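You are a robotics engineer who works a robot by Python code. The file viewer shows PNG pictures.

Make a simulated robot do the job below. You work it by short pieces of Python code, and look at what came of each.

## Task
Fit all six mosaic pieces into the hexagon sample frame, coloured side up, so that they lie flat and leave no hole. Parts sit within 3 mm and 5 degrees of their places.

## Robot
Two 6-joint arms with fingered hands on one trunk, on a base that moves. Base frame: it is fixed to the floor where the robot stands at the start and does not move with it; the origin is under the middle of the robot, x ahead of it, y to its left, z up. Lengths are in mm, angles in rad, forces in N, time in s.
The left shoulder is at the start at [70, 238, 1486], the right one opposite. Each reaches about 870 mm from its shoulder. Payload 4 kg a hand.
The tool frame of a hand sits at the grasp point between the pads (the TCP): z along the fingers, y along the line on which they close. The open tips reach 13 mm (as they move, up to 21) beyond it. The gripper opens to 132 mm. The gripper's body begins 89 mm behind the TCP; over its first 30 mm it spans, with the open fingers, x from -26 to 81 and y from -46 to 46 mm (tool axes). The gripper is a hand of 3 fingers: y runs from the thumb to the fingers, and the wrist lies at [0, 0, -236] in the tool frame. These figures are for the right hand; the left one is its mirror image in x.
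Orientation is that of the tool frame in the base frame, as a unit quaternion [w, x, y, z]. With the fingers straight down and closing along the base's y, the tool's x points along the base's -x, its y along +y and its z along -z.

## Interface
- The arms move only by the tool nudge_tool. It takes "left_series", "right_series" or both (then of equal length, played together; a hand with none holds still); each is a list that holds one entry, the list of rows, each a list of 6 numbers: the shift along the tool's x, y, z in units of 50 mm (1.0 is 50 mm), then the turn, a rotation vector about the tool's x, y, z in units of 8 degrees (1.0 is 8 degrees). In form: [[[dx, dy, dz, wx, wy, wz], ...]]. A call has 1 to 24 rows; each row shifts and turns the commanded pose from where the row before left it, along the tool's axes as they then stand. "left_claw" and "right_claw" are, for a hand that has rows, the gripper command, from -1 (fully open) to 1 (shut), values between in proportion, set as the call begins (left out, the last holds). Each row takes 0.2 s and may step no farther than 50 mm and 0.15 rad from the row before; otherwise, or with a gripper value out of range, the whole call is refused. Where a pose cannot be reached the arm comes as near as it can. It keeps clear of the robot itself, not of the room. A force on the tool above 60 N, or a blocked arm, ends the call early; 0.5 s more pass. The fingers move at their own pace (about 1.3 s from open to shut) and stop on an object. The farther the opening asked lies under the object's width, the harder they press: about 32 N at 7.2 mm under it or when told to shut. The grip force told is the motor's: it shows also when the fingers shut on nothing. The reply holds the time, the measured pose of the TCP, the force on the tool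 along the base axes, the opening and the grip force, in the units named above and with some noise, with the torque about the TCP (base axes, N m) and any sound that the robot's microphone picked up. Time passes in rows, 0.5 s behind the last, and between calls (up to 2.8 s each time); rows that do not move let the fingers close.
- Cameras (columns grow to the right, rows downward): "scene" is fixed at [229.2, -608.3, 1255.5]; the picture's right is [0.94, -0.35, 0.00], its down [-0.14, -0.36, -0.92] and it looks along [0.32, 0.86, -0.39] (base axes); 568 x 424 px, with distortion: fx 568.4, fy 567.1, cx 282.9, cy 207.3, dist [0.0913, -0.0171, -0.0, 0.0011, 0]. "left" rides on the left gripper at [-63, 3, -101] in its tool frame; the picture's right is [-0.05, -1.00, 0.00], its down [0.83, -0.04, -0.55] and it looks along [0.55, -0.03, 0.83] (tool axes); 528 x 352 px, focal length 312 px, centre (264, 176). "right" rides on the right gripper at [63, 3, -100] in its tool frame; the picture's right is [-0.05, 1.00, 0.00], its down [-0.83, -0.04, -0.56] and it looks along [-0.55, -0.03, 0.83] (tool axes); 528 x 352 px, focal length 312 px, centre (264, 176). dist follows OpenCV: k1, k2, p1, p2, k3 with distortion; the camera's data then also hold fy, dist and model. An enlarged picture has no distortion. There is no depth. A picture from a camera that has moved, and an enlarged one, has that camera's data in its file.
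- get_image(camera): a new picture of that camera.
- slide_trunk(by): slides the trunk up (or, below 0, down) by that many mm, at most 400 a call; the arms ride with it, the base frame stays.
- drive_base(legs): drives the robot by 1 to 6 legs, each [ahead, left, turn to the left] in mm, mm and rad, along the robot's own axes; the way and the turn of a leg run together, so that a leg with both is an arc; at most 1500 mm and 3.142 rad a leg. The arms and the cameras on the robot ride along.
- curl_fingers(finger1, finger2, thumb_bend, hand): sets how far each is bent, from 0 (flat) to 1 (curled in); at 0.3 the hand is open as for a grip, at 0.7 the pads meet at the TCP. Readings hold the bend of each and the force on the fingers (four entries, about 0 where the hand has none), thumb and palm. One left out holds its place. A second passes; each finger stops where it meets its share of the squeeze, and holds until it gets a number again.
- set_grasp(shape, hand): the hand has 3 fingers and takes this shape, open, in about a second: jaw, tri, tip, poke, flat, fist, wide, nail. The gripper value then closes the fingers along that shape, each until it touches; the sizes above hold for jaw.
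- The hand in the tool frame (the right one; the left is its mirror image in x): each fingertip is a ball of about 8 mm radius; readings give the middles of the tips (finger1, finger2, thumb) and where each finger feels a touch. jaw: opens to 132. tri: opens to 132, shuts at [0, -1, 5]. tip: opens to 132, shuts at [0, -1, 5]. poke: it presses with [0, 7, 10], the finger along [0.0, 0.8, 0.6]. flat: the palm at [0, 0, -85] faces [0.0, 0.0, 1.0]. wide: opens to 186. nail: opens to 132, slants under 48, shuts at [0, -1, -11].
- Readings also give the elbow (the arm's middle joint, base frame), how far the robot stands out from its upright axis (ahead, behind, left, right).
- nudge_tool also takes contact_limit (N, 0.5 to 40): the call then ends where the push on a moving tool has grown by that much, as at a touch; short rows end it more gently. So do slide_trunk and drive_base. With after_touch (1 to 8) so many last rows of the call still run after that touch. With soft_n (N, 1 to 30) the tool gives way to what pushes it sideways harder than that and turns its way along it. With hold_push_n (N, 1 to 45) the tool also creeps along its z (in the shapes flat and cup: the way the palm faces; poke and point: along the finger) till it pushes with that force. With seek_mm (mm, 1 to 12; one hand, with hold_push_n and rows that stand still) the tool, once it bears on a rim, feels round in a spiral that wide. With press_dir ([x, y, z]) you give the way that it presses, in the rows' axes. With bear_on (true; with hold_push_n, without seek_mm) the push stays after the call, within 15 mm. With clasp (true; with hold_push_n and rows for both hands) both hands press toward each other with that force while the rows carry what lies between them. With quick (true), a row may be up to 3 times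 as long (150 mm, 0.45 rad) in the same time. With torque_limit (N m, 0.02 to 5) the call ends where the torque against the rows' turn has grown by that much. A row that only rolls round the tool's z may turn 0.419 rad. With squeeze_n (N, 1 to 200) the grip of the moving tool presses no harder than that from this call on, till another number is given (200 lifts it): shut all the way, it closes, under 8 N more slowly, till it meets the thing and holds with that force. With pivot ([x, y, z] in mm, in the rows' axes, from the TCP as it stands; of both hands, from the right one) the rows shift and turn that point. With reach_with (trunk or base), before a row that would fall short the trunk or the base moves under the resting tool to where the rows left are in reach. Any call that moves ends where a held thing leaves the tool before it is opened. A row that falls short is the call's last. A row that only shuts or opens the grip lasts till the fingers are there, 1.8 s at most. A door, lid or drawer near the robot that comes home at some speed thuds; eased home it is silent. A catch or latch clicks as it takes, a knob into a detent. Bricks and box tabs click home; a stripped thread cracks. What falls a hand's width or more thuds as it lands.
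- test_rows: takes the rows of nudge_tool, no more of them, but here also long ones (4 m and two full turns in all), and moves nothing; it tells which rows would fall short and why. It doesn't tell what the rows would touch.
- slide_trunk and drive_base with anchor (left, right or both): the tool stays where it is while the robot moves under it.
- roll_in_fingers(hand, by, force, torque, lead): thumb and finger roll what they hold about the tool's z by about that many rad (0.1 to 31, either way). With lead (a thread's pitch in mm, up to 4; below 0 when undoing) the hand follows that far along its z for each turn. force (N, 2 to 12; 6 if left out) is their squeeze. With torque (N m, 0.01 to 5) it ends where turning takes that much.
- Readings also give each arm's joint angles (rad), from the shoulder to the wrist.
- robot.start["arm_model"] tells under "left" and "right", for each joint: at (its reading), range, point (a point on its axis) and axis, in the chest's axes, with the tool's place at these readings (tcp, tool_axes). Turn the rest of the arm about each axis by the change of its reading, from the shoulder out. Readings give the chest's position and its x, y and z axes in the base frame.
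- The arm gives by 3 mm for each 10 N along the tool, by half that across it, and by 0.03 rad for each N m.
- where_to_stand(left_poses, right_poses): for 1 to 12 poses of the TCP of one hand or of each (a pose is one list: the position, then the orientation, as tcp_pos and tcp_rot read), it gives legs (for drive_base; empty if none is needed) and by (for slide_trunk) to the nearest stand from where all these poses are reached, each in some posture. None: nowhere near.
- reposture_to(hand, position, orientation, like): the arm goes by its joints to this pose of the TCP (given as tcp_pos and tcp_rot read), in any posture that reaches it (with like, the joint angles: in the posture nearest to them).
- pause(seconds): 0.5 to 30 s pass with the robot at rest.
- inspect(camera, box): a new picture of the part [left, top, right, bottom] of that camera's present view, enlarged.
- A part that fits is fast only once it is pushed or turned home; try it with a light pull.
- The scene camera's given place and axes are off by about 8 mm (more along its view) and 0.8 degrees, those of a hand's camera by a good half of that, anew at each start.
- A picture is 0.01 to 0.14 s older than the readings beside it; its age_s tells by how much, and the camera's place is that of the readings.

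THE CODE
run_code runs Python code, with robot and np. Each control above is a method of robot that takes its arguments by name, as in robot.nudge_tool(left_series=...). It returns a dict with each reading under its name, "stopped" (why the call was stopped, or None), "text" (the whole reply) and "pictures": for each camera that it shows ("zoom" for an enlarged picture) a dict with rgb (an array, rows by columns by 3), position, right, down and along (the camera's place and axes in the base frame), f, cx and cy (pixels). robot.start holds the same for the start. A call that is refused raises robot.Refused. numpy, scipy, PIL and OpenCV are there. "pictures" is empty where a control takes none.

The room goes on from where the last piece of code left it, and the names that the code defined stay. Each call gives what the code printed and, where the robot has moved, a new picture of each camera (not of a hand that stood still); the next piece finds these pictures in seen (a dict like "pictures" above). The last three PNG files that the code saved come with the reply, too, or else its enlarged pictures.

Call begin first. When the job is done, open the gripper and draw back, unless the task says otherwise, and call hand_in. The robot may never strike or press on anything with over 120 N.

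Request:
begin()

```text
The code runs in /workdir/runs/start0.
time: 0.0
left_tcp_pos: [507.2, 362.3, 1091.9]
left_tcp_rot: [0.0, 0.001, 1.0, -0.001]
left_contact_force: [-0.2, 0.4, 0.2]
left_ft_torque: [-0.02, 0.0, -0.05]
left_gripper_width: 132.1
left_grasp_force: 0.0
left_shape: jaw
left_bend: [0.3, 0.3, 0.3]
left_finger forces: [0.1, 0.0, 0.0, 0.0, 0.0, 0.0]
left_fingertips: [[-11.4, 73.5, 4.6], [12.6, 74.8, 4.5], [0.1, -74.8, 3.7]]
left_joint angles: [0.372, 0.387, 0.0, 1.649, 0.401, -2.012, 1.604]
left_elbow: [205.5, 356.8, 1219.9]
right_tcp_pos: [607.4, -126.3, 1018.5]
right_tcp_rot: [0.0, 0.0, 1.0, 0.0]
right_contact_force: [0.1, 0.4, -0.2]
right_ft_torque: [0.0, -0.01, -0.01]
right_gripper_width: 132.1
right_grasp_force: 0.1
right_shape: jaw
right_bend: [0.3, 0.3, 0.3]
right_finger forces: [0.0, 0.1, 0.0, 0.0, 0.0, 0.0]
right_fingertips: [[12.1, 73.8, 5.3], [-12.5, 74.1, 5.8], [-0.9, -74.9, 3.9]]
right_joint angles: [0.679, -0.211, 0.0, 0.962, -0.164, -1.649, -1.45]
right_elbow: [292.5, -172.4, 1261.3]
trunk travel left (down, up): [-932.0, 8.0]
robot x, y, heading: [-1.1, 1.5, 0.002]
stands out: [649.0, 235.0, 445.0, 302.0]
chest position: [5.3, 0.2, 1487.4]
chest axes: [[1.0, 0.0, -0.003], [0.0, 1.0, -0.0008], [0.003, 0.0008, 1.0]]
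at 0 s; pictures: scene, right, left
```

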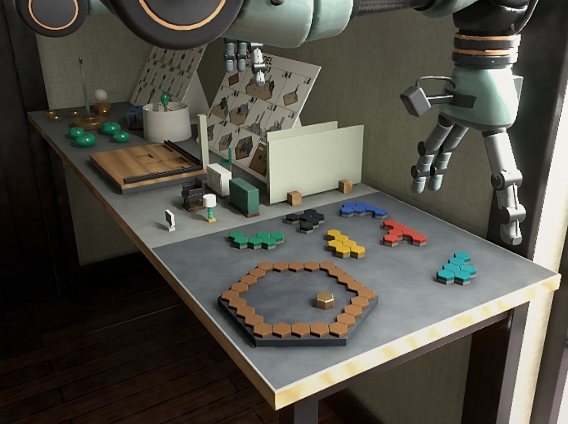

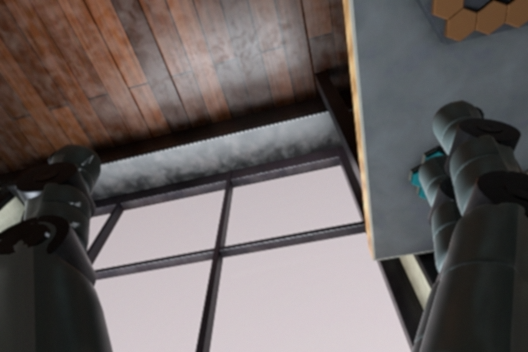

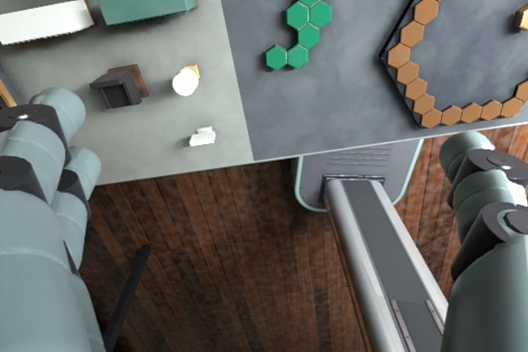

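```python
import numpy as np, cv2
from PIL import Image
print(robot.start.keys())
for k,v in robot.start['pictures'].items():
    print(k,{a:(b if a!='rgb' else b.shape) for a,b in v.items()})
print(robot.start['arm_model'])
r=robot.inspect(camera='scene',box=[200,180,500,360])
print(r['text'])
z=r['pictures']['zoom']; print({a:(b if a!='rgb' else b.shape) for a,b in z.items()})
Image.fromarray(z['rgb']).save('z1.png')
r=robot.inspect(camera='scene',box=[210,250,390,360])
Image.fromarray(r['pictures']['zoom']['rgb']).save('z2.png')
r=robot.inspect(camera='scene',box=[310,190,490,300])
Image.fromarray(r['pictures']['zoom']['rgb']).save('z3.png')
```

```text
dict_keys(['stopped', 'text', 'time', 'left_tcp_pos', 'left_tcp_rot', 'left_contact_force', 'left_ft_torque', 'left_gripper_width', 'left_grasp_force', 'left_shape', 'left_bend', 'left_finger forces', 'left_fingertips', 'left_joint angles', 'left_elbow', 'right_tcp_pos', 'right_tcp_rot', 'right_contact_force', 'right_ft_torque', 'right_gripper_width', 'right_grasp_force', 'right_shape', 'right_bend', 'right_finger forces', 'right_fingertips', 'right_joint angles', 'right_elbow', 'trunk travel left (down, up)', 'robot x, y, heading', 'stands out', 'chest position', 'chest axes', 'pictures', 'arm_model'])
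scene {'position': array([ 229.2, -608.3, 1255.5]), 'right': array([ 0.9375, -0.3479,  0.    ]), 'down': array([-0.135 , -0.3637, -0.9217]), 'along': array([ 0.3206,  0.8641, -0.3879]), 'f': 568.4, 'cx': 282.9, 'cy': 207.3, 'fy': 567.1, 'dist': array([ 0.0913, -0.0171, -0.    ,  0.0011,  0.    ]), 'model': 'radial', 'age_s': 0.02, 'rgb': (424, 568, 3)}
right {'position': array([ 545.2, -122.9, 1118.9]), 'right': array([ 5.250e-02,  9.986e-01, -1.000e-04]), 'down': array([ 0.8317, -0.0437,  0.5536]), 'along': array([ 0.5528, -0.0292, -0.8328]), 'f': 312.0, 'cx': 264.0, 'cy': 176.0, 'age_s': 0.032, 'rgb': (352, 528, 3)}
left {'position': array([ 568.5,  364.3, 1193.2]), 'right': array([ 0.0521, -0.9987,  0.002 ]), 'down': array([-0.8308, -0.0422,  0.5549]), 'along': array([-0.554 , -0.0306, -0.8319]), 'f': 312.0, 'cx': 264.0, 'cy': 176.0, 'age_s': 0.036, 'rgb': (352, 528, 3)}
{'left': {'at': [0.37245, 0.38746, 0.0, 1.64951, 0.40108, -2.01254, 1.60378], 'range': [[-1.15192, 2.96706], [-0.40143, 2.56563], [0.0, 0.0], [0.03491, 2.51327], [-2.86234, 2.86234], [-2.00713, 2.00713], [-3.00197, 3.00197]], 'point': [[65.6, 166.7, 0.8], [65.6, 236.5, 0.8], [98.2, 272.9, -82.0], [202.2, 357.8, -264.2], [305.5, 366.0, -245.3], [498.7, 359.6, -152.3], [499.1, 359.6, -207.3]], 'axis': [[0.0, -1.0, -0.0008], [0.9303, -0.0003, 0.3667], [0.0, 0.0, 0.0], [0.1386, -0.9256, -0.3523], [-0.9007, 0.0301, -0.4334], [-0.0332, -0.9994, -0.0004], [-0.0065, -0.0002, 1.0]], 'slides': [False, False, False, False, False, False, False], 'tcp': [500.2, 359.6, -388.7], 'tool_axes': [[-1.0, 0.0002, -0.0065], [0.0002, 1.0, 0.0002], [0.0065, 0.0002, -1.0]]}, 'right': {'at': [0.67928, -0.21066, 0.0, 0.96185, -0.16389, -1.64899, -1.45019], 'range': [[-1.15192, 2.96706], [-0.40143, 2.56563], [0.0, 0.0], [0.03491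, 2.51327], [-2.86234, 2.86234], [-2.00713, 2.00713], [-3.00197, 3.00197]], 'point': [[65.6, -169.1, 0.5], [65.6, -238.9, 0.4], [124.9, -218.7, -72.5], [286.4, -171.7, -223.9], [388.2, -154.4, -245.0], [600.4, -128.8, -227.1], [600.7, -128.7, -282.1]], 'axis': [[0.0, -1.0, -0.0008], [-0.7762, 0.0005, -0.6305], [0.0, 0.0, 0.0], [0.1319, -0.9778, -0.1631], [0.9893, 0.1196, 0.0831], [0.12, -0.9928, -0.0005], [0.0048, 0.0011, -1.0]], 'slides': [False, False, False, False, False, False, False], 'tcp': [601.5, -128.5, -463.5], 'tool_axes': [[-1.0, 0.0003, -0.0048], [0.0003, 1.0, 0.0011], [0.0048, 0.0011, -1.0]]}}
1.91 times; it has an f, cx and cy of its own
{'position': array([ 229.2, -608.3, 1255.5]), 'right': array([ 0.9375, -0.3479,  0.    ]), 'down': array([-0.135 , -0.3637, -0.9217]), 'along': array([ 0.3206,  0.8641, -0.3879]), 'f': 1087.7, 'cx': 158.2, 'cy': 91.3, 'age_s': 0.02, 'rgb': (421, 568, 3)}
at 0 s; pictures: z1.png, z2.png, z3.png
```

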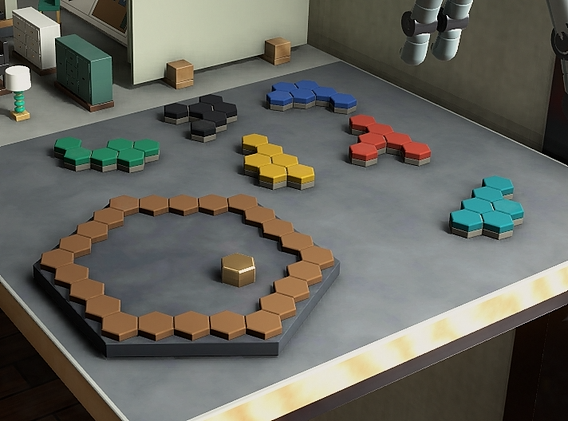

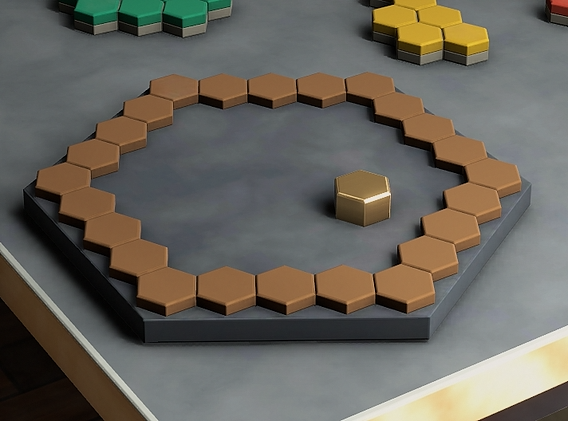

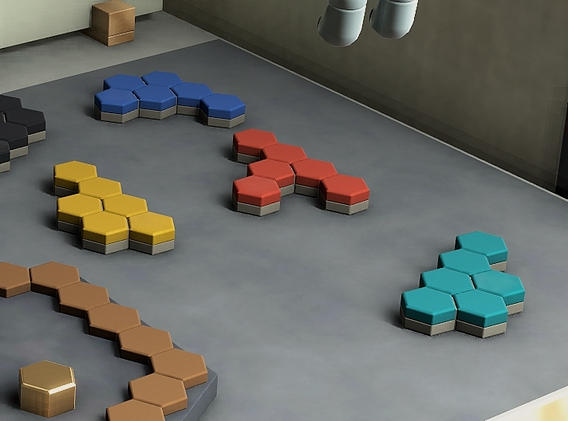

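```python
from scipy.spatial.transform import Rotation as Rot
def ray(p,u,v):
    if 'dist' in p and p['dist'] is not None:
        K=np.array([[p['f'],0,p['cx']],[0,p.get('fy',p['f']),p['cy']],[0,0,1]])
        x,y=cv2.undistortPoints(np.array([[[u,v]]],float),K,np.array(p['dist'],float))[0,0]
    else:
        x=(u-p['cx'])/p['f']; y=(v-p['cy'])/p['f']
    d=p['right']*x+p['down']*y+p['along']
    return np.array(p['position'],float),d/np.linalg.norm(d)
def onz(p,u,v,z):
    o,d=ray(p,u,v); return o+d*(z-o[2])/d[2]
def tri(rs):
    A=np.zeros((3,3));b=np.zeros(3)
    for o,d in rs:
        M=np.eye(3)-np.outer(d,d);A+=M;b+=M@o
    X=np.linalg.solve(A,b)
    return X,[np.linalg.norm(np.cross(X-o,d)) for o,d in rs]
S=robot.start['pictures']['scene'];L=robot.start['pictures']['left']
print(tri([ray(S,236,234),ray(L,276,57)]))
print(tri([ray(S,324,296),ray(L,526,15)]))
print(tri([ray(S,152,249),ray(L,254,161)]))
print(tri([ray(S,211,197),ray(L,185,82)]))
r=robot.inspect(camera='left',box=[240,0,528,170])
Image.fromarray(r['pictures']['zoom']['rgb']).save('z1.png')
```

```text
(array([481.79549514, 342.28715393, 788.9713403 ]), [np.float64(4.547418408885975), np.float64(4.547418408885965)])
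(array([541.96024441,  63.84795008, 798.81078965]), [np.float64(2.4591982938542105), np.float64(2.459198293854028)])
(array([325.41096849, 363.90260673, 776.94478106]), [np.float64(6.282787478043794), np.float64(6.282787478043939)])
(array([459.45821552, 447.03710678, 830.25099962]), [np.float64(6.119546380972048), np.float64(6.119546380972115)])
at 0 s; pictures: z1.png
```

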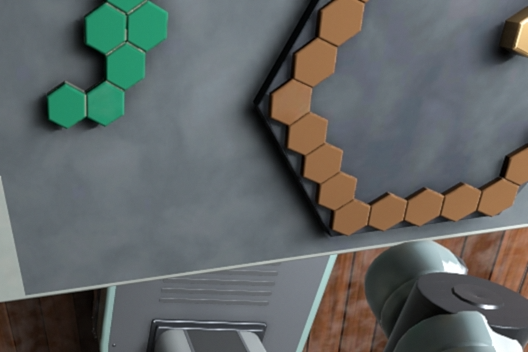

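```python
for n,(u,v) in dict(green=(257,237),black=(306,215),blue=(362,207),red=(403,230),yellow=(345,243),teal=(457,266),frame=(298,294),peg=(324,296),c1=(265,266),c2=(328,265),c3=(366,293),c4=(338,326),c5=(262,327),c6=(229,294)).items():
    print(n,onz(S,u,v,790).round())
for n,(u,v) in dict(t1=(275,391),t2=(560,274),t3=(152,249),t4=(380,191),card=(364,189),card2=(270,203)).items():
    print(n,onz(S,u,v,775).round())
```

```text
green [518. 311. 790.]
black [644. 374. 790.]
blue [771. 372. 790.]
red [791. 243. 790.]
yellow [662. 230. 790.]
teal [800.  88. 790.]
frame [515.  96. 790.]
peg [551.  77. 790.]
c1 [496. 198. 790.]
c2 [598. 165. 790.]
c3 [615.  62. 790.]
c4 [537.  -2. 790.]
c5 [436.  32. 790.]
c6 [415. 133. 790.]
t1 [415. -80. 775.]
t2 [961.  30. 775.]
t3 [330. 360. 775.]
t4 [873. 475. 775.]
card [844. 500. 775.]
card2 [608. 495. 775.]
at 0 s; pictures: none, as the robot has not moved
```

```python
def q2R(q): return Rot.from_quat([q[1],q[2],q[3],q[0]]).as_matrix()
def R2q(R):
    q=Rot.from_matrix(R).as_quat(); return [float(q[3]),float(q[0]),float(q[1]),float(q[2])]
R0=np.array([[-1,0,0],[0,1,0],[0,0,-1.]])
def Rz(a): return Rot.from_euler('z',a,degrees=True).as_matrix()
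def Ry(a): return Rot.from_euler('y',a,degrees=True).as_matrix()
def Rx(a): return Rot.from_euler('x',a,degrees=True).as_matrix()
def Rdown(yaw=0,tilt=0): return Rz(yaw)@Ry(-tilt)@R0
last=dict(robot.start)
def upd(r):
    global last
    for k,v in r.items():
        if k not in('pictures',): last[k]=v
    return r
def pose(h='left'): return np.array(last[h+'_tcp_pos'],float),q2R(last[h+'_tcp_rot'])
def mkrows(p0,Ra,p1,Rb,step=40,astep=0.13,nmin=1):
    rv=Rot.from_matrix(Ra.T@Rb).as_rotvec()
    n=int(max(nmin,np.ceil(np.linalg.norm(p1-p0)/step),np.ceil(np.linalg.norm(rv)/astep)))
    rows=[];R=Ra.copy();dR=Rot.from_rotvec(rv/n).as_matrix()
    for i in range(n):
        d=R.T@((p1-p0)/n)
        rows.append([float(x) for x in list(d/50)+list(np.degrees(rv/n)/8)])
        R=R@dR
    return rows
poses=[]
for p in [(518,311),(644,374),(771,372),(791,243),(800,88),(515,96),(450,50)]:
    poses.append([p[0],p[1],785]+R2q(Rdown(0)))
poses+= [[800,88,900]+R2q(Rdown(0)),[790,370,900]+R2q(Rdown(0))]
r=robot.where_to_stand(left_poses=poses);print(r['text'])
r=robot.where_to_stand(left_poses=[[830,60,785]+R2q(Rdown(0)),[830,60,900]+R2q(Rdown(0))]);print(r['text'])
print(Rdown(0,33.5))
```

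```text
legs: None
by: None
legs: [[450.0, -300.0, 0.0]]
by: -100.0
[[-0.83388582  0.          0.55193699]
 [ 0.          1.          0.        ]
 [-0.55193699  0.         -0.83388582]]
at 0 s; pictures: scene
```

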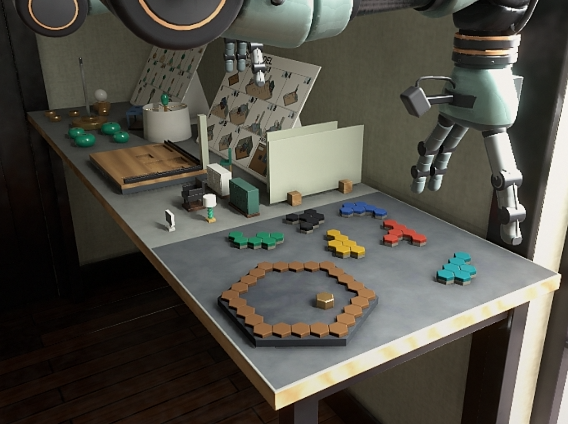

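```python
from scipy.optimize import least_squares
AM=robot.start['arm_model']
def fk(q,h='left'):
    m=AM[h];R=np.eye(3);t=np.zeros(3);pts=[]
    for i in range(7):
        a=np.array(m['axis'][i]);p=np.array(m['point'][i])
        pts.append(R@p+t)
        if np.linalg.norm(a)<0.1: continue
        Ri=Rot.from_rotvec(a/np.linalg.norm(a)*(q[i]-m['at'][i])).as_matrix()
        t=t+R@(p-Ri@p);R=R@Ri
    return R@np.array(m['tcp'])+t,R@np.array(m['tool_axes']).T,pts
idx=[0,1,3,4,5,6]
def ik(p,R,h='left',q0=None):
    m=AM[h];q0=np.array(m['at'] if q0 is None else q0,float)
    lo=np.array([m['range'][i][0] for i in idx]);hi=np.array([m['range'][i][1] for i in idx])
    def f(x):
        q=np.zeros(7);q[idx]=x;pp,RR,_=fk(q,h)
        return np.r_[pp-p,200*Rot.from_matrix(RR@R.T).as_rotvec()]
    s=least_squares(f,np.clip(q0[idx],lo+1e-3,hi-1e-3),bounds=(lo,hi),max_nfev=40)
    q=np.zeros(7);q[idx]=s.x
    return q,np.linalg.norm(s.fun)
import time
t0=time.time()
for dz in (-500,-420,-350):
    print('tcp z rel. chest',dz)
    for y in range(450,-51,-100):
        print(y,' '.join(('%4.1f'%q[3] if e<1 else '  - ') for q,e in (ik(np.array([x,y,dz]),Rdown(0)) for x in range(300,751,50))))
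print(time.time()-t0)
for z in (100,200,300,400): print(onz(L,355,180,z).round(),onz(L,350,140,z).round())
```

```text
tcp z rel. chest -500
450  1.9  1.8  1.6  1.5  1.2  1.0  0.4   -    -    - 
350  2.1  2.0  1.8  1.6  1.4  1.2  0.8   -    -    - 
250  2.2  2.0  1.9  1.7  1.5  1.2  0.9   -    -    - 
150   -   2.0  1.8  1.7  1.4  1.2  0.9   -    -    - 
50   -    -    -    -    -   1.0  0.6   -    -    - 
-50   -    -    -    -    -    -    -    -    -    - 
tcp z rel. chest -420
450   -   2.0  1.8  1.6  1.4  1.2  0.8   -    -    - 
350  2.3  2.1  2.0  1.8  1.6  1.4  1.1  0.6   -    - 
250   -    -    -    -   1.7  1.4  1.2  0.8   -    - 
150   -    -    -   1.8  1.6  1.4  1.1  0.7   -    - 
50   -    -    -    -    -    -   0.9   -    -    - 
-50   -    -    -    -    -    -    -    -    -    - 
tcp z rel. chest -350
450   -    -   1.9  1.7  1.5  1.3  1.0  0.5   -    - 
350   -   2.3   -    -    -    -   1.2  0.8   -    - 
250   -    -    -    -    -    -   1.3  0.9   -    - 
150   -    -    -    -    -    -   1.2  0.9   -    - 
50   -    -    -    -    -    -   1.1  0.6   -    - 
-50   -    -    -    -    -    -    -    -    -    - 
6.271126985549927
[-160.  -63.  100.] [ 27.  -3. 100.]
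[-94. -24. 200.] [ 76.  30. 200.]
[-27.  15. 300.] [126.  64. 300.]
[ 40.  54. 400.] [175.  98. 400.]
at 0 s; pictures: none, as the robot has not moved
```

```python
def show(r,h='left'):
    print('stopped:',r['stopped'],'| pos',r[h+'_tcp_pos'],'rot',r[h+'_tcp_rot'],'F',r[h+'_contact_force'],'w',r[h+'_gripper_width'],'gf',r[h+'_grasp_force'],'q',r[h+'_joint angles'])
def goto(p,R,h='left',step=40,astep=0.13,test=True,**kw):
    p0,Ra=pose(h);rows=mkrows(p0,Ra,np.array(p,float),R,step,astep)
    out=None
    for i in range(0,len(rows),24):
        out=upd(robot.nudge_tool(**{h+'_series':[rows[i:i+24]]},**kw))
        if out['stopped']: break
    return out
def trial(p,R,h='left'):
    p0,Ra=pose(h);rows=mkrows(p0,Ra,np.array(p,float),R)
    print(robot.test_rows(**{h+'_series':[rows[:24]]})['text'])
trial([380,-350,980],Rdown(0),'right')
trial([230,-360,900],Rdown(0),'right')
trial([330,362,1020],Rdown(0),'left')
```

```text
every row is in reach
right fingertips at the last pose, as now bent (base frame): [[366.0, -278.0, 976.0], [390.0, -278.0, 976.0], [378.0, -427.0, 977.0]]
every row is in reach
right fingertips at the last pose, as now bent (base frame): [[217.0, -288.0, 896.0], [241.0, -288.0, 896.0], [229.0, -437.0, 897.0]]
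every row is in reach
left fingertips at the last pose, as now bent (base frame): [[340.0, 434.0, 1017.0], [316.0, 434.0, 1017.0], [329.0, 285.0, 1018.0]]
at 0 s; pictures: scene
```

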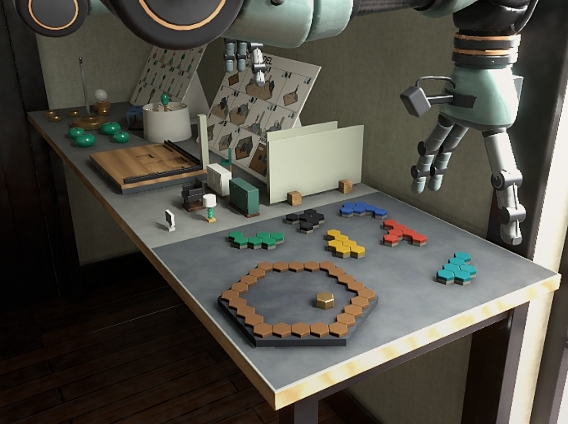

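```python
r=goto([380,-350,980],Rdown(0),'right');show(r,'right')
r=goto([200,-360,880],Rdown(0),'right');show(r,'right')
r=goto([300,330,1000],Rdown(0),'left');show(r,'left')
print(r['text'])
```

```text
stopped: None | pos [378.0, -352.9, 978.9] rot [0.0, 0.0, 1.0, 0.0] F [-0.5, -0.2, -0.1] w 132.1 gf 0.1 q [-0.133, 0.468, 0.0, 1.876, 0.468, -1.712, -1.433]
stopped: None | pos [199.6, -359.0, 879.4] rot [0.0, 0.0, 1.0, -0.001] F [0.0, 0.6, -0.8] w 132.1 gf 0.0 q [-0.695, 0.541, 0.0, 1.941, 0.436, -1.204, -1.37]
stopped: None | pos [298.2, 330.4, 1001.5] rot [0.003, 0.0, 1.0, 0.001] F [0.6, -0.2, -0.6] w 132.1 gf 0.0 q [-0.403, 0.583, 0.0, 2.173, 0.531, -1.677, 1.89]
time: 6.4
left_tcp_pos: [298.2, 330.4, 1001.5]
left_tcp_rot: [0.003, 0.0, 1.0, 0.001]
left_contact_force: [0.6, -0.2, -0.6]
left_ft_torque: [0.01, -0.02, -0.03]
left_gripper_width: 132.1
left_grasp_force: 0.0
left_shape: jaw
left_bend: [0.3, 0.3, 0.3]
left_finger forces: [0.0, 0.0, 0.0, 0.1, 0.0, 0.1]
left_fingertips: [[-11.4, 73.5, 4.6], [12.6, 74.8, 4.5], [0.1, -74.8, 3.7]]
left_joint angles: [-0.403, 0.583, 0.0, 2.173, 0.531, -1.677, 1.89]
left_elbow: [-7.5, 413.3, 1229.7]
right_tcp_pos: [198.8, -358.5, 881.5]
right_tcp_rot: [0.001, 0.0, 1.0, 0.0]
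right_contact_force: [0.2, -0.7, -0.7]
right_ft_torque: [-0.01, 0.01, -0.02]
right_gripper_width: 132.1
right_grasp_force: 0.0
right_shape: jaw
right_bend: [0.3, 0.3, 0.3]
right_finger forces: [0.1, 0.0, 0.0, 0.0, 0.0, 0.1]
right_fingertips: [[12.1, 73.8, 5.3], [-12.5, 74.1, 5.8], [-0.9, -74.9, 3.9]]
right_joint angles: [-0.693, 0.541, 0.0, 1.939, 0.438, -1.206, -1.37]
right_elbow: [-83.5, -402.9, 1260.5]
left joints allow a turn about the tool's z of: [4.887, -1.047]
trunk travel left (down, up): [-932.0, 8.0]
robot x, y, heading: [-1.1, 1.5, 0.002]
stands out: [385.0, 235.0, 488.0, 473.0]
chest position: [-0.9, 0.4, 1486.1]
chest axes: [[1.0, -0.0001, 0.0005], [0.0001, 1.0, 0.0001], [-0.0005, -0.0001, 1.0]]
at 6 s; pictures: scene, right, left
```

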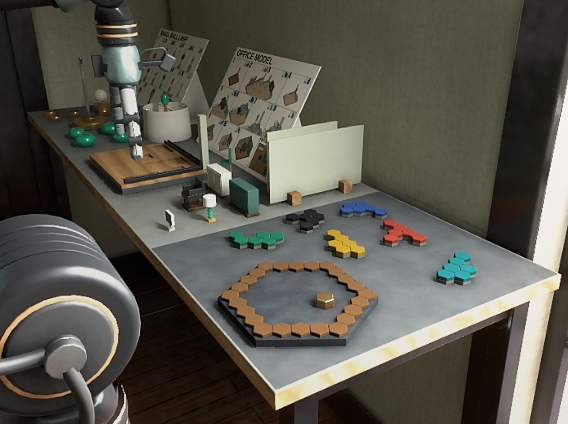

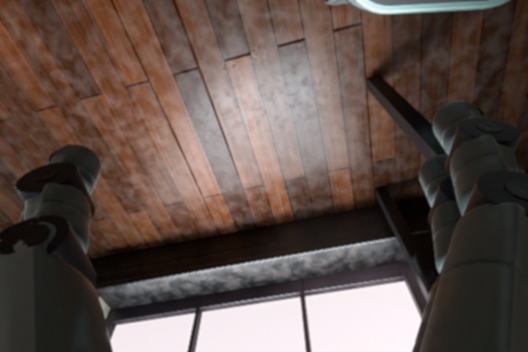

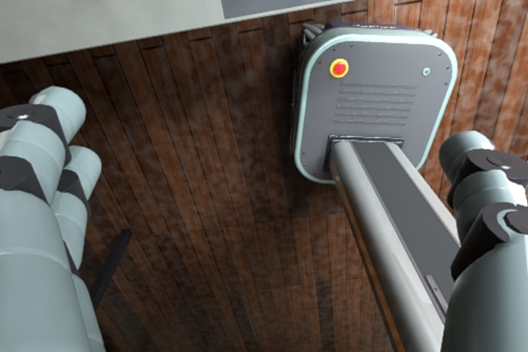

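```python
Lc=seen['left'];Rc=seen['right'];Sc=seen['scene']
for z in (230,260,290):
    print(z,[onz(Lc,*uv,z).round() for uv in [(380,30),(300,100),(455,80),(330,183),(366,138)]], onz(Rc,430,14,z).round())
print('wheel',onz(Lc,310,24,60).round())
print('legs',onz(Rc,370,80,0).round(),onz(Rc,380,190,0).round())
```

```text
230 [array([247.,  31., 230.]), array([ 53., 214., 230.]), array([ 132., -210.,  230.]), array([-232.,   79.,  230.]), array([-58.,  -4., 230.])] [234.  -4. 230.]
260 [array([251.,  41., 260.]), array([ 63., 218., 260.]), array([ 140., -191.,  260.]), array([-211.,   87.,  260.]), array([-43.,   7., 260.])] [230. -18. 260.]
290 [array([255.,  52., 290.]), array([ 74., 222., 290.]), array([ 148., -173.,  290.]), array([-191.,   96.,  290.]), array([-29.,  19., 290.])] [226. -32. 290.]
wheel [231. 187.  60.]
legs [442. -39.   0.] [875.  57.   0.]
at 6 s; pictures: none, as the robot has not moved
```

```python
trial([600,300,1100],Rdown(0,33.5))
r=goto([600,300,1100],Rdown(0,33.5));show(r)
r=upd(robot.slide_trunk(by=-170));show(r);print(r['chest position'])
views=[]
def snap(name=None,cam='left',box=None):
    r=robot.get_image(camera=cam) if box is None else robot.inspect(camera=cam,box=box)
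    p=dict(r['pictures'][cam if box is None else 'zoom'])
    if name: Image.fromarray(p['rgb']).save(name)
    p['keys']=list(r.keys())
    return p
p=snap();print(p['keys'],p['position'])
```

```text
every row is in reach
left fingertips at the last pose, as now bent (base frame): [[614.0, 374.0, 1101.0], [594.0, 374.0, 1088.0], [604.0, 225.0, 1096.0]]
stopped: None | pos [601.6, 299.3, 1098.0] rot [0.286, 0.002, 0.958, -0.001] F [-1.0, 1.7, 0.5] w 132.1 gf 0.1 q [0.241, 0.218, 0.0, 1.777, 0.208, -1.431, 1.613]
stopped: None | pos [601.8, 298.5, 928.6] rot [0.286, 0.002, 0.958, -0.001] F [0.0, 0.1, -0.6] w 132.1 gf 0.1 q [0.239, 0.216, 0.0, 1.77, 0.208, -1.422, 1.611]
[1.5, -0.5, 1317.5]
['stopped', 'text', 'taken', 'pictures'] [ 598.1  302.5 1048.1]
at 12 s; pictures: scene, right, left
```

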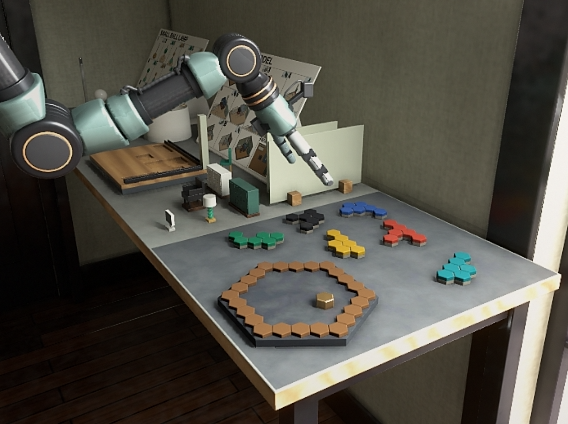

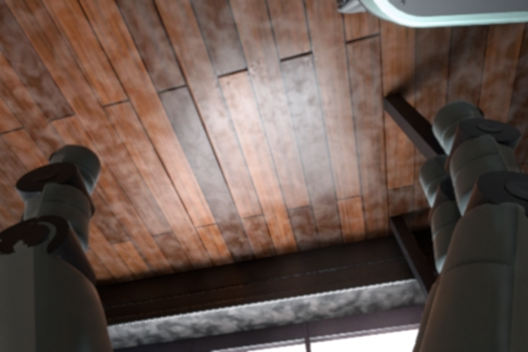

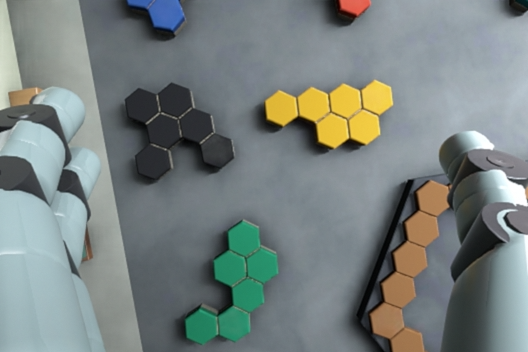

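```python
import pickle
def view(tag,box=None):
    r=upd(robot.pause(seconds=0.5))
    p=snap(None,'left',box);p['tcp']=pose();p['tag']=tag;p['base']=last['robot x, y, heading'];views.append(p)
    return p
p=view('a')
trial([740,310,930],Rdown(0,33.5))
r=goto([740,310,930],Rdown(0,33.5));show(r)
p=view('b');Image.fromarray(p['rgb']).save('z1.png')
trial([760,170,930],Rdown(0,33.5))
r=goto([750,170,930],Rdown(0,33.5));show(r)
p=view('c');Image.fromarray(p['rgb']).save('z2.png')
```

```text
every row is in reach
left fingertips at the last pose, as now bent (base frame): [[752.0, 384.0, 933.0], [732.0, 384.0, 920.0], [742.0, 235.0, 928.0]]
stopped: None | pos [737.3, 309.6, 932.1] rot [0.287, -0.002, 0.958, 0.001] F [-0.4, 0.1, -0.1] w 132.1 gf 0.0 q [0.681, 0.148, 0.0, 1.103, 0.157, -1.204, 1.504]
every row is in reach
left fingertips at the last pose, as now bent (base frame): [[775.0, 244.0, 932.0], [755.0, 244.0, 918.0], [765.0, 95.0, 926.0]]
stopped: None | pos [752.5, 167.4, 928.9] rot [0.288, -0.003, 0.958, 0.001] F [-0.4, 0.7, -0.5] w 132.1 gf 0.1 q [0.74, -0.134, 0.0, 0.995, -0.147, -1.154, 1.656]
at 16 s; pictures: scene, left, z1.png, z2.png
```

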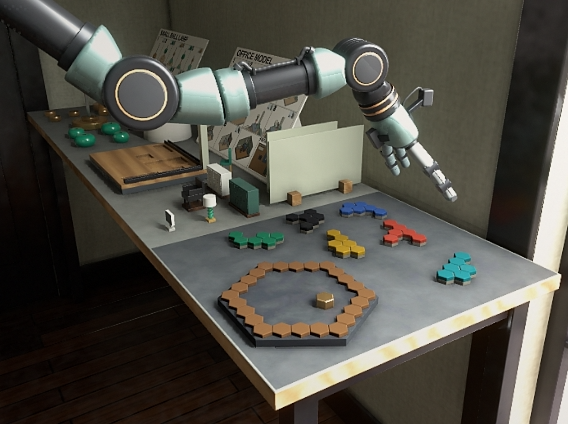

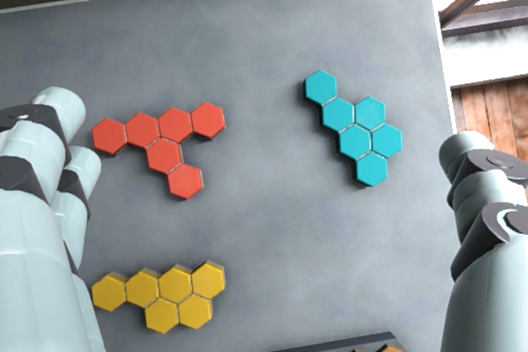

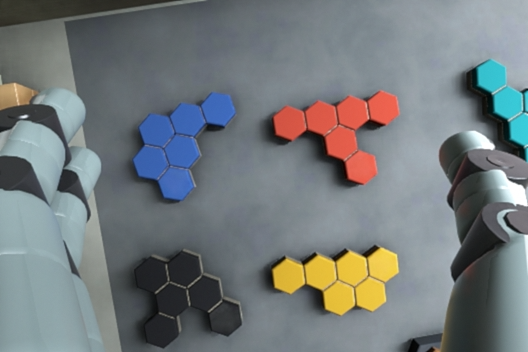

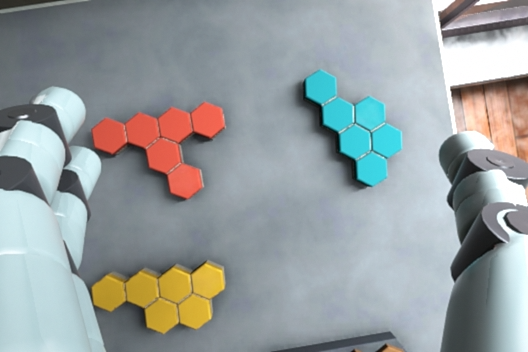

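```python
r=goto([600,240,930],Rdown(0,33.5));show(r)
p=view('d');Image.fromarray(p['rgb']).save('z1.png')
r=upd(robot.drive_base(legs=[[0,-140,0]]));show(r);print(r['robot x, y, heading'])
r=goto([520,95,920],Rdown(0,33.5));show(r)
p=view('e');Image.fromarray(p['rgb']).save('z2.png')
p=snap('z3.png','left',[230,110,410,230])
```

```text
stopped: None | pos [597.8, 242.2, 931.2] rot [0.289, 0.003, 0.957, -0.002] F [-0.6, 0.0, -0.2] w 132.1 gf 0.1 q [0.227, 0.021, 0.0, 1.808, 0.024, -1.447, 1.573]
stopped: None | pos [598.1, 103.9, 929.9] rot [0.289, 0.003, 0.957, 0.002] F [-0.4, 0.4, -0.1] w 132.1 gf 0.1 q [0.229, 0.016, 0.0, 1.806, 0.014, -1.447, 1.569]
[2.8, -137.3, -0.001]
stopped: None | pos [522.6, 93.1, 922.0] rot [0.288, -0.003, 0.957, 0.0] F [-0.3, 0.1, 0.1] w 132.1 gf 0.1 q [-0.007, -0.03, 0.0, 2.066, -0.024, -1.473, 1.562]
at 23 s; pictures: scene, right, left, z1.png, z2.png, z3.png
```

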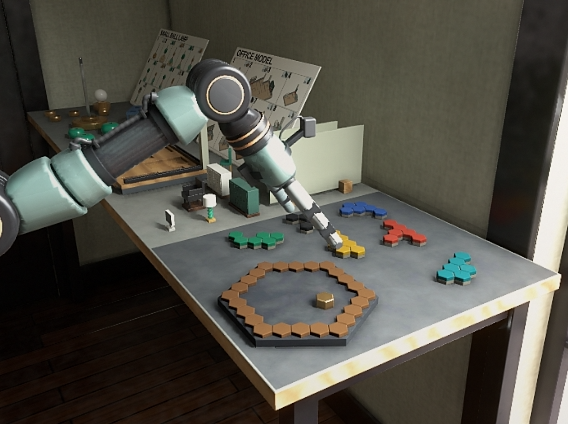

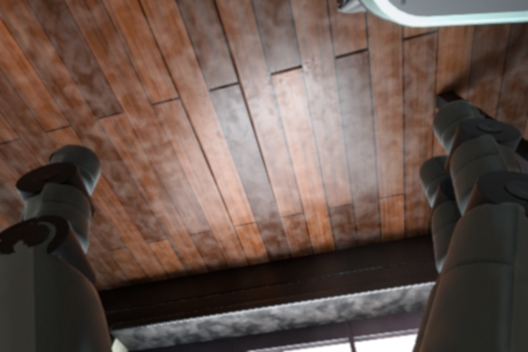

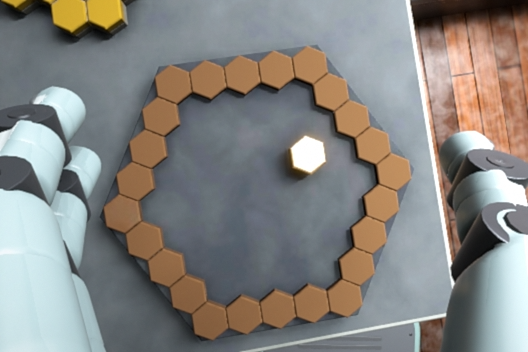

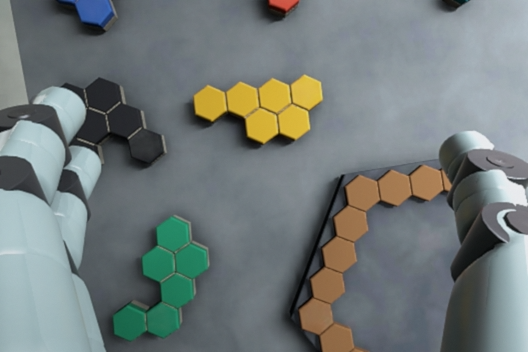

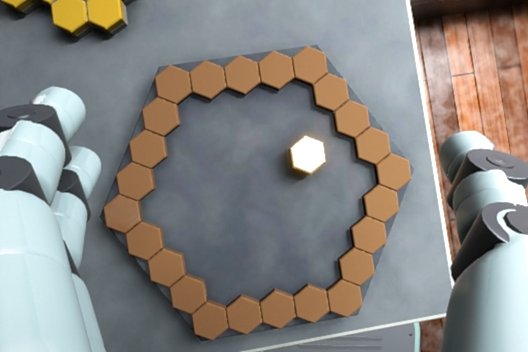

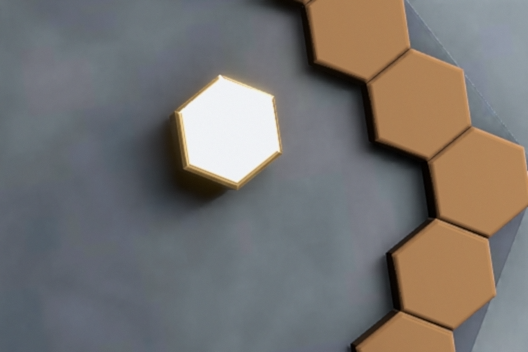

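```python
V={v['tag']:v for v in views}
px=dict(black=('a',[(142,105),(175,101),(164,131),(196,126),(153,161),(218,151)]),
yellow=('a',[(281,109),(313,104),(345,101),(377,98),(333,132),(364,128)]),
green=('a',[(243,238),(230,268),(262,265),(248,295),(234,323),(201,327)]),
blue=('b',[(218,110),(187,120),(155,131),(182,151),(151,162),(176,184)]),
red=('b',[(289,123),(321,118),(352,113),(384,108),(341,143),(362,168)]),
teal=('c',[(321,86),(338,114),(370,112),(355,142),(387,140),(372,169)]))
B=np.array([[1,0.5],[0,np.sqrt(3)/2]])
def rot2(a): a=np.radians(a);return np.array([[np.cos(a),-np.sin(a)],[np.sin(a),np.cos(a)]])
shapes={};P={}
for n,(t,uv) in px.items():
    W=np.array([onz(V[t],u,v,790)[:2] for u,v in uv])
    ds=[W[j]-W[i] for i in range(6) for j in range(i) if np.linalg.norm(W[j]-W[i])<33]
    pit=np.mean([np.linalg.norm(d) for d in ds]);a=np.degrees(np.angle(np.mean([np.exp(6j*np.arctan2(d[1],d[0])) for d in ds]))/6)
    ax=(np.linalg.inv(B)@rot2(-a)@(W-W[0]).T/pit).T
    shapes[n]=[tuple(int(x) for x in c) for c in ax.round()];P[n]=dict(o=W[0],a=a)
    print(n,round(pit,2),round(a,1),W[0].round(1),shapes[n],np.abs(ax-ax.round()).max().round(2))
W=np.array([onz(V['e'],u,v,790)[:2] for u,v in [(173,84),(309,66),(393,173),(344,299),(210,321),(123,214)]])
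c=W.mean(0);a=np.degrees(np.angle(np.mean([np.exp(6j*np.arctan2(*(w-c)[::-1])) for w in W]))/6);pit=np.mean(np.linalg.norm(W-c,axis=1))/4
print('frame',c,a,pit);P['frame']=dict(o=c,a=a)
pg=np.linalg.inv(B)@rot2(-a)@(onz(V['e'],307,155,798)[:2]-c)/pit;print(pg);peg=tuple(int(x) for x in pg.round())
def hd(c): return max(abs(c[0]),abs(c[1]),abs(c[0]+c[1]))
board={(q,r) for q in range(-3,4) for r in range(-3,4) if hd((q,r))<=3}-{peg}
ring=[(q,r) for q in range(-4,5) for r in range(-4,5) if hd((q,r))==4]
def r60(c,k):
    for _ in range(k%6): c=(-c[1],c[0]+c[1])
    return c
pl={n:[] for n in shapes}
for n,s in shapes.items():
    for k in range(6):
        for o in board:
            cs=[(r60(c,k)[0]+o[0],r60(c,k)[1]+o[1]) for c in s]
            if all(c in board for c in cs): pl[n].append((k,o,cs))
sols=[]
def solve(free,left,cur):
    if not left: sols.append(dict(cur));return
    c=min(free)
    for n in left:
        for k,o,cs in pl[n]:
            if c in cs and all(x in free for x in cs):
                solve(free-set(cs),[m for m in left if m!=n],cur+[(n,(k,o,cs))])
solve(board,list(shapes),[])
print(len(sols))
for s in sols: print(s)
```

```text
black 26.68 -18.1 [650.1 396.4] [(0, 0), (1, -1), (0, -1), (1, -2), (-1, -1), (1, -3)] 0.06
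yellow 27.21 -20.9 [651.9 282.9] [(0, 0), (1, -1), (2, -2), (3, -3), (1, -2), (2, -3)] 0.04
green 26.93 -22.9 [544.3 310.2] [(0, 0), (-1, 0), (0, -1), (-1, -1), (-2, -1), (-3, 0)] 0.03
blue 26.96 -7.0 [785.5 346.3] [(0, 0), (-1, 1), (-2, 2), (-2, 1), (-3, 2), (-3, 1)] 0.07
red 27.07 -17.8 [777.8 286.9] [(0, 0), (1, -1), (2, -2), (3, -3), (1, -2), (1, -3)] 0.02
teal 27.14 -24.7 [824.8 120. ] [(0, 0), (0, -1), (1, -2), (0, -2), (1, -3), (0, -3)] 0.04
frame [503.55727243  91.67189247] -18.685602189638303 27.51812529106262
[ 1.99871926 -0.98205268]
1
{'black': (4, (0, -2), [(0, -2), (-1, -2), (-1, -1), (-2, -1), (-1, 0), (-3, 0)]), 'green': (4, (-2, 0), [(-2, 0), (-2, 1), (-3, 1), (-3, 2), (-3, 3), (-2, 3)]), 'teal': (2, (-2, 2), [(-2, 2), (-1, 2), (-1, 3), (0, 2), (0, 3), (1, 2)]), 'yellow': (3, (2, -2), [(2, -2), (1, -1), (0, 0), (-1, 1), (1, 0), (0, 1)]), 'red': (4, (3, -3), [(3, -3), (2, -3), (1, -3), (0, -3), (1, -2), (0, -1)]), 'blue': (5, (3, -2), [(3, -2), (3, -1), (3, 0), (2, 0), (2, 1), (1, 1)])}
at 23 s; pictures: none, as the robot has not moved
```

```python
sol=sols[0]
COL=dict(black=(40,40,40),green=(30,160,100),teal=(20,180,200),yellow=(230,200,40),red=(220,70,60),blue=(50,90,210))
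PIT=27.0
hexv=np.array([[np.cos(np.radians(30+60*i)),np.sin(np.radians(30+60*i))] for i in range(6)])/np.sqrt(3)
def drawsol(extra=None,name='z1.png',only=None):
    im=np.full((760,760,3),200,np.uint8)
    def T(xy):
        w=rot2(P['frame']['a'])@np.array(xy);return (int(380-w[1]*3),int(380-w[0]*3))
    def cell(c,col,lab=True):
        cc=B@np.array(c)*PIT
        pts=np.array([T(cc+v*PIT*0.98) for v in hexv]);cv2.fillPoly(im,[pts],col)
        if lab: cv2.putText(im,'%d,%d'%c,(T(cc)[0]-22,T(cc)[1]+5),0,0.5,(255,255,255),1,cv2.LINE_AA)
    for c in ring: cell(c,(170,120,70))
    cell(peg,(150,140,60))
    for n,(k,o,cs) in sol.items():
        if only is None or n in only:
            for c in cs: cell(c,COL[n])
    if extra: extra(im,T)
    Image.fromarray(im).save(name)
drawsol()
p=snap('z2.png','scene',[290,280,385,351])
p=snap('z3.png','scene',[410,235,505,306])
```

```text
at 23 s; pictures: z1.png, z2.png, z3.png
```

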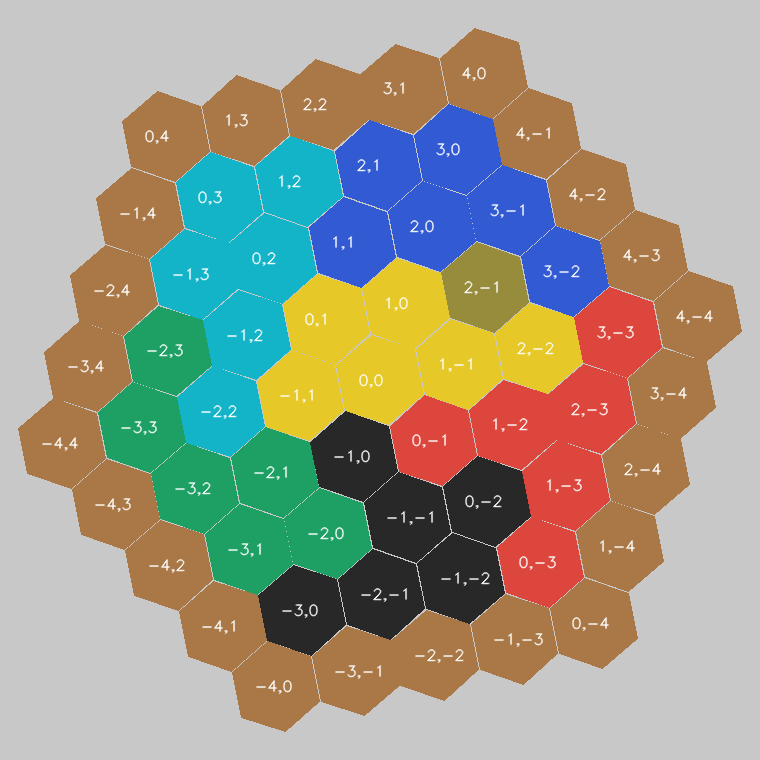

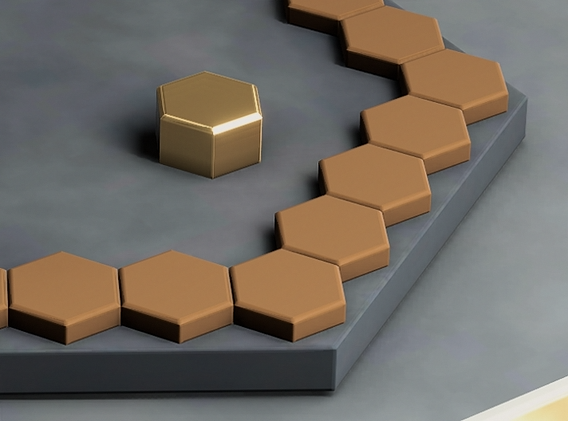

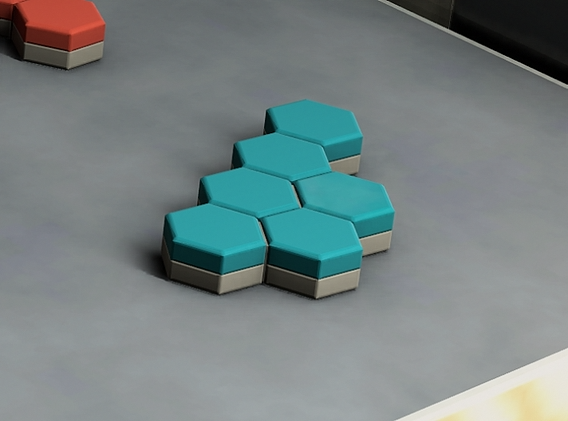

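```python
def hires(box=(88,0,440,352),s=3,cam='left'):
    l,t,rr,b=box;tw,th=528/s,352/s
    W=int((rr-l)*s);H=int((b-t)*s);f=312.*s;cx=(264-l)*s;cy=(176-t)*s
    out=np.zeros((H,W,3),np.float32);wt=np.zeros((H,W),np.float32);ps=[]
    nx=int(np.ceil((rr-l-2)/(tw-2)));ny=int(np.ceil((b-t-2)/(th-2)))
    for x0 in np.linspace(l,max(l,rr-tw),nx):
        for y0 in np.linspace(t,max(t,b-th),ny):
            x0=min(x0,528-tw);y0=min(y0,352-th)
            z=robot.inspect(camera=cam,box=[int(round(x0)),int(round(y0)),int(round(x0+tw)),int(round(y0+th))])['pictures']['zoom'];ps.append(z)
            k=f/z['f'];M=np.array([[k,0,cx-k*z['cx']],[0,k,cy-k*z['cy']]])
            m=cv2.warpAffine(np.ones(z['rgb'].shape[:2],np.float32),M,(W,H));out+=cv2.warpAffine(z['rgb'].astype(np.float32),M,(W,H));wt+=m
    p=dict(rgb=np.clip(out/np.maximum(wt,1e-3)[...,None],0,255).astype(np.uint8),f=f,cx=cx,cy=cy)
    for k in('position','right','down','along'): p[k]=np.mean([z[k] for z in ps],0)
    p['sd']=np.std([z['position'] for z in ps],0);p['z0']={k:v for k,v in ps[0].items() if k!='rgb'}
    return p
t0=time.time();p=hires();print(time.time()-t0,p['sd'],p['z0'],p['position']);Image.fromarray(p['rgb']).save('z1.png')
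for i in range(6):
    r=upd(robot.pause(seconds=0.5));print(r['left_tcp_pos'],r['left_tcp_rot'],r['robot x, y, heading'],r['left_joint angles'],r['chest position'],snap()['position'])
```

```text
10.271595001220703 [0.00000000e+00 0.00000000e+00 2.27373675e-13] {'position': array([ 518. ,   96.5, 1040.8]), 'right': array([ 0.0476, -0.9984,  0.0306]), 'down': array([-0.9988, -0.0475,  0.0041]), 'along': array([-0.0026, -0.0308, -0.9995]), 'f': 936.0, 'cx': 528.0, 'cy': 528.0, 'age_s': 0.031} [ 518.    96.5 1040.8]
[522.5, 93.2, 922.2] [0.288, -0.003, 0.957, 0.0] [2.8, -137.2, -0.001] [-0.007, -0.03, 0.0, 2.066, -0.024, -1.473, 1.562] [1.1, -138.8, 1317.8] [ 518.    96.6 1040.8]
[522.5, 93.2, 922.1] [0.288, -0.003, 0.957, 0.0] [2.8, -137.2, -0.001] [-0.007, -0.03, 0.0, 2.066, -0.024, -1.473, 1.562] [1.1, -138.8, 1317.8] [ 518.    96.6 1040.8]
[522.5, 93.1, 922.1] [0.288, -0.003, 0.957, 0.0] [2.8, -137.2, -0.001] [-0.007, -0.03, 0.0, 2.066, -0.024, -1.473, 1.562] [1.1, -138.8, 1317.8] [ 518.    96.6 1040.8]
[522.5, 93.1, 922.1] [0.288, -0.003, 0.957, 0.0] [2.8, -137.2, -0.001] [-0.007, -0.03, 0.0, 2.066, -0.024, -1.473, 1.562] [1.1, -138.8, 1317.8] [ 518.    96.6 1040.8]
[522.5, 93.1, 922.1] [0.288, -0.003, 0.957, 0.0] [2.8, -137.2, -0.001] [-0.007, -0.03, 0.0, 2.066, -0.024, -1.473, 1.562] [1.1, -138.8, 1317.8] [ 518.    96.6 1040.8]
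[522.5, 93.2, 922.1] [0.288, -0.003, 0.957, 0.0] [2.8, -137.2, -0.001] [-0.007, -0.03, 0.0, 2.066, -0.024, -1.473, 1.562] [1.1, -138.8, 1317.8] [ 518.    96.6 1040.8]
at 26 s; pictures: scene, z1.png
```

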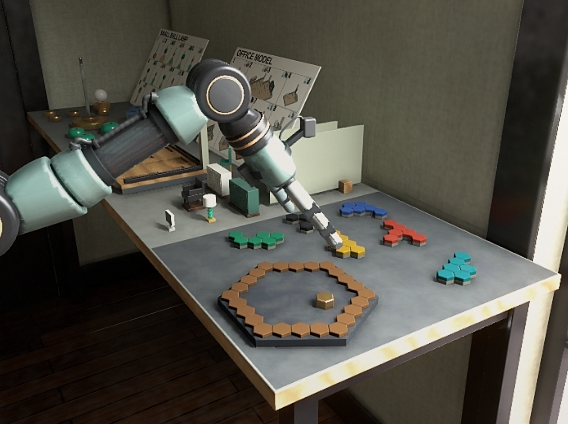

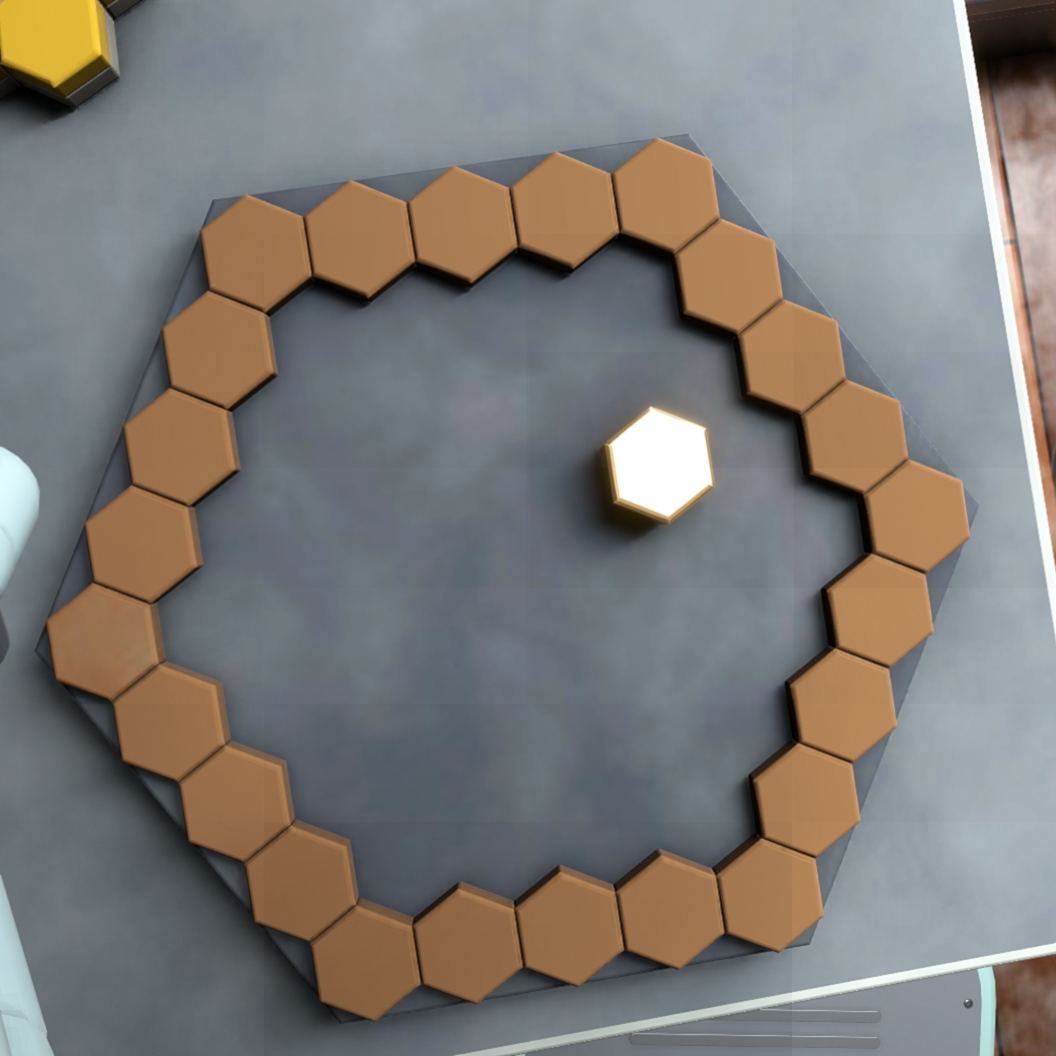

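```python
HV=[]
def hview(tag,box=(88,0,440,352),s=3,save=None):
    upd(robot.pause(seconds=0.5));p=hires(box,s);p['tcp']=pose();p['tag']=tag;p['q']=last['left_joint angles'];p['base']=last['robot x, y, heading'];HV.append(p)
    if save: Image.fromarray(p['rgb']).save(save)
    return p
p['tcp']=pose();p['tag']='f0';p['q']=last['left_joint angles'];HV.append(p)
r=goto([645,235,850],Rdown(0,33.5));show(r)
p=hview('y0',(130,90,400,290),4,'z1.png')
p=snap('z2.png','left',[220,147,308,205])
```

```text
stopped: None | pos [644.8, 237.3, 848.6] rot [0.289, 0.003, 0.957, -0.003] F [-0.1, -0.2, 0.7] w 132.1 gf 0.1 q [0.333, 0.328, 0.0, 1.328, 0.368, -1.089, 1.477]
at 28 s; pictures: scene, left, z1.png, z2.png
```

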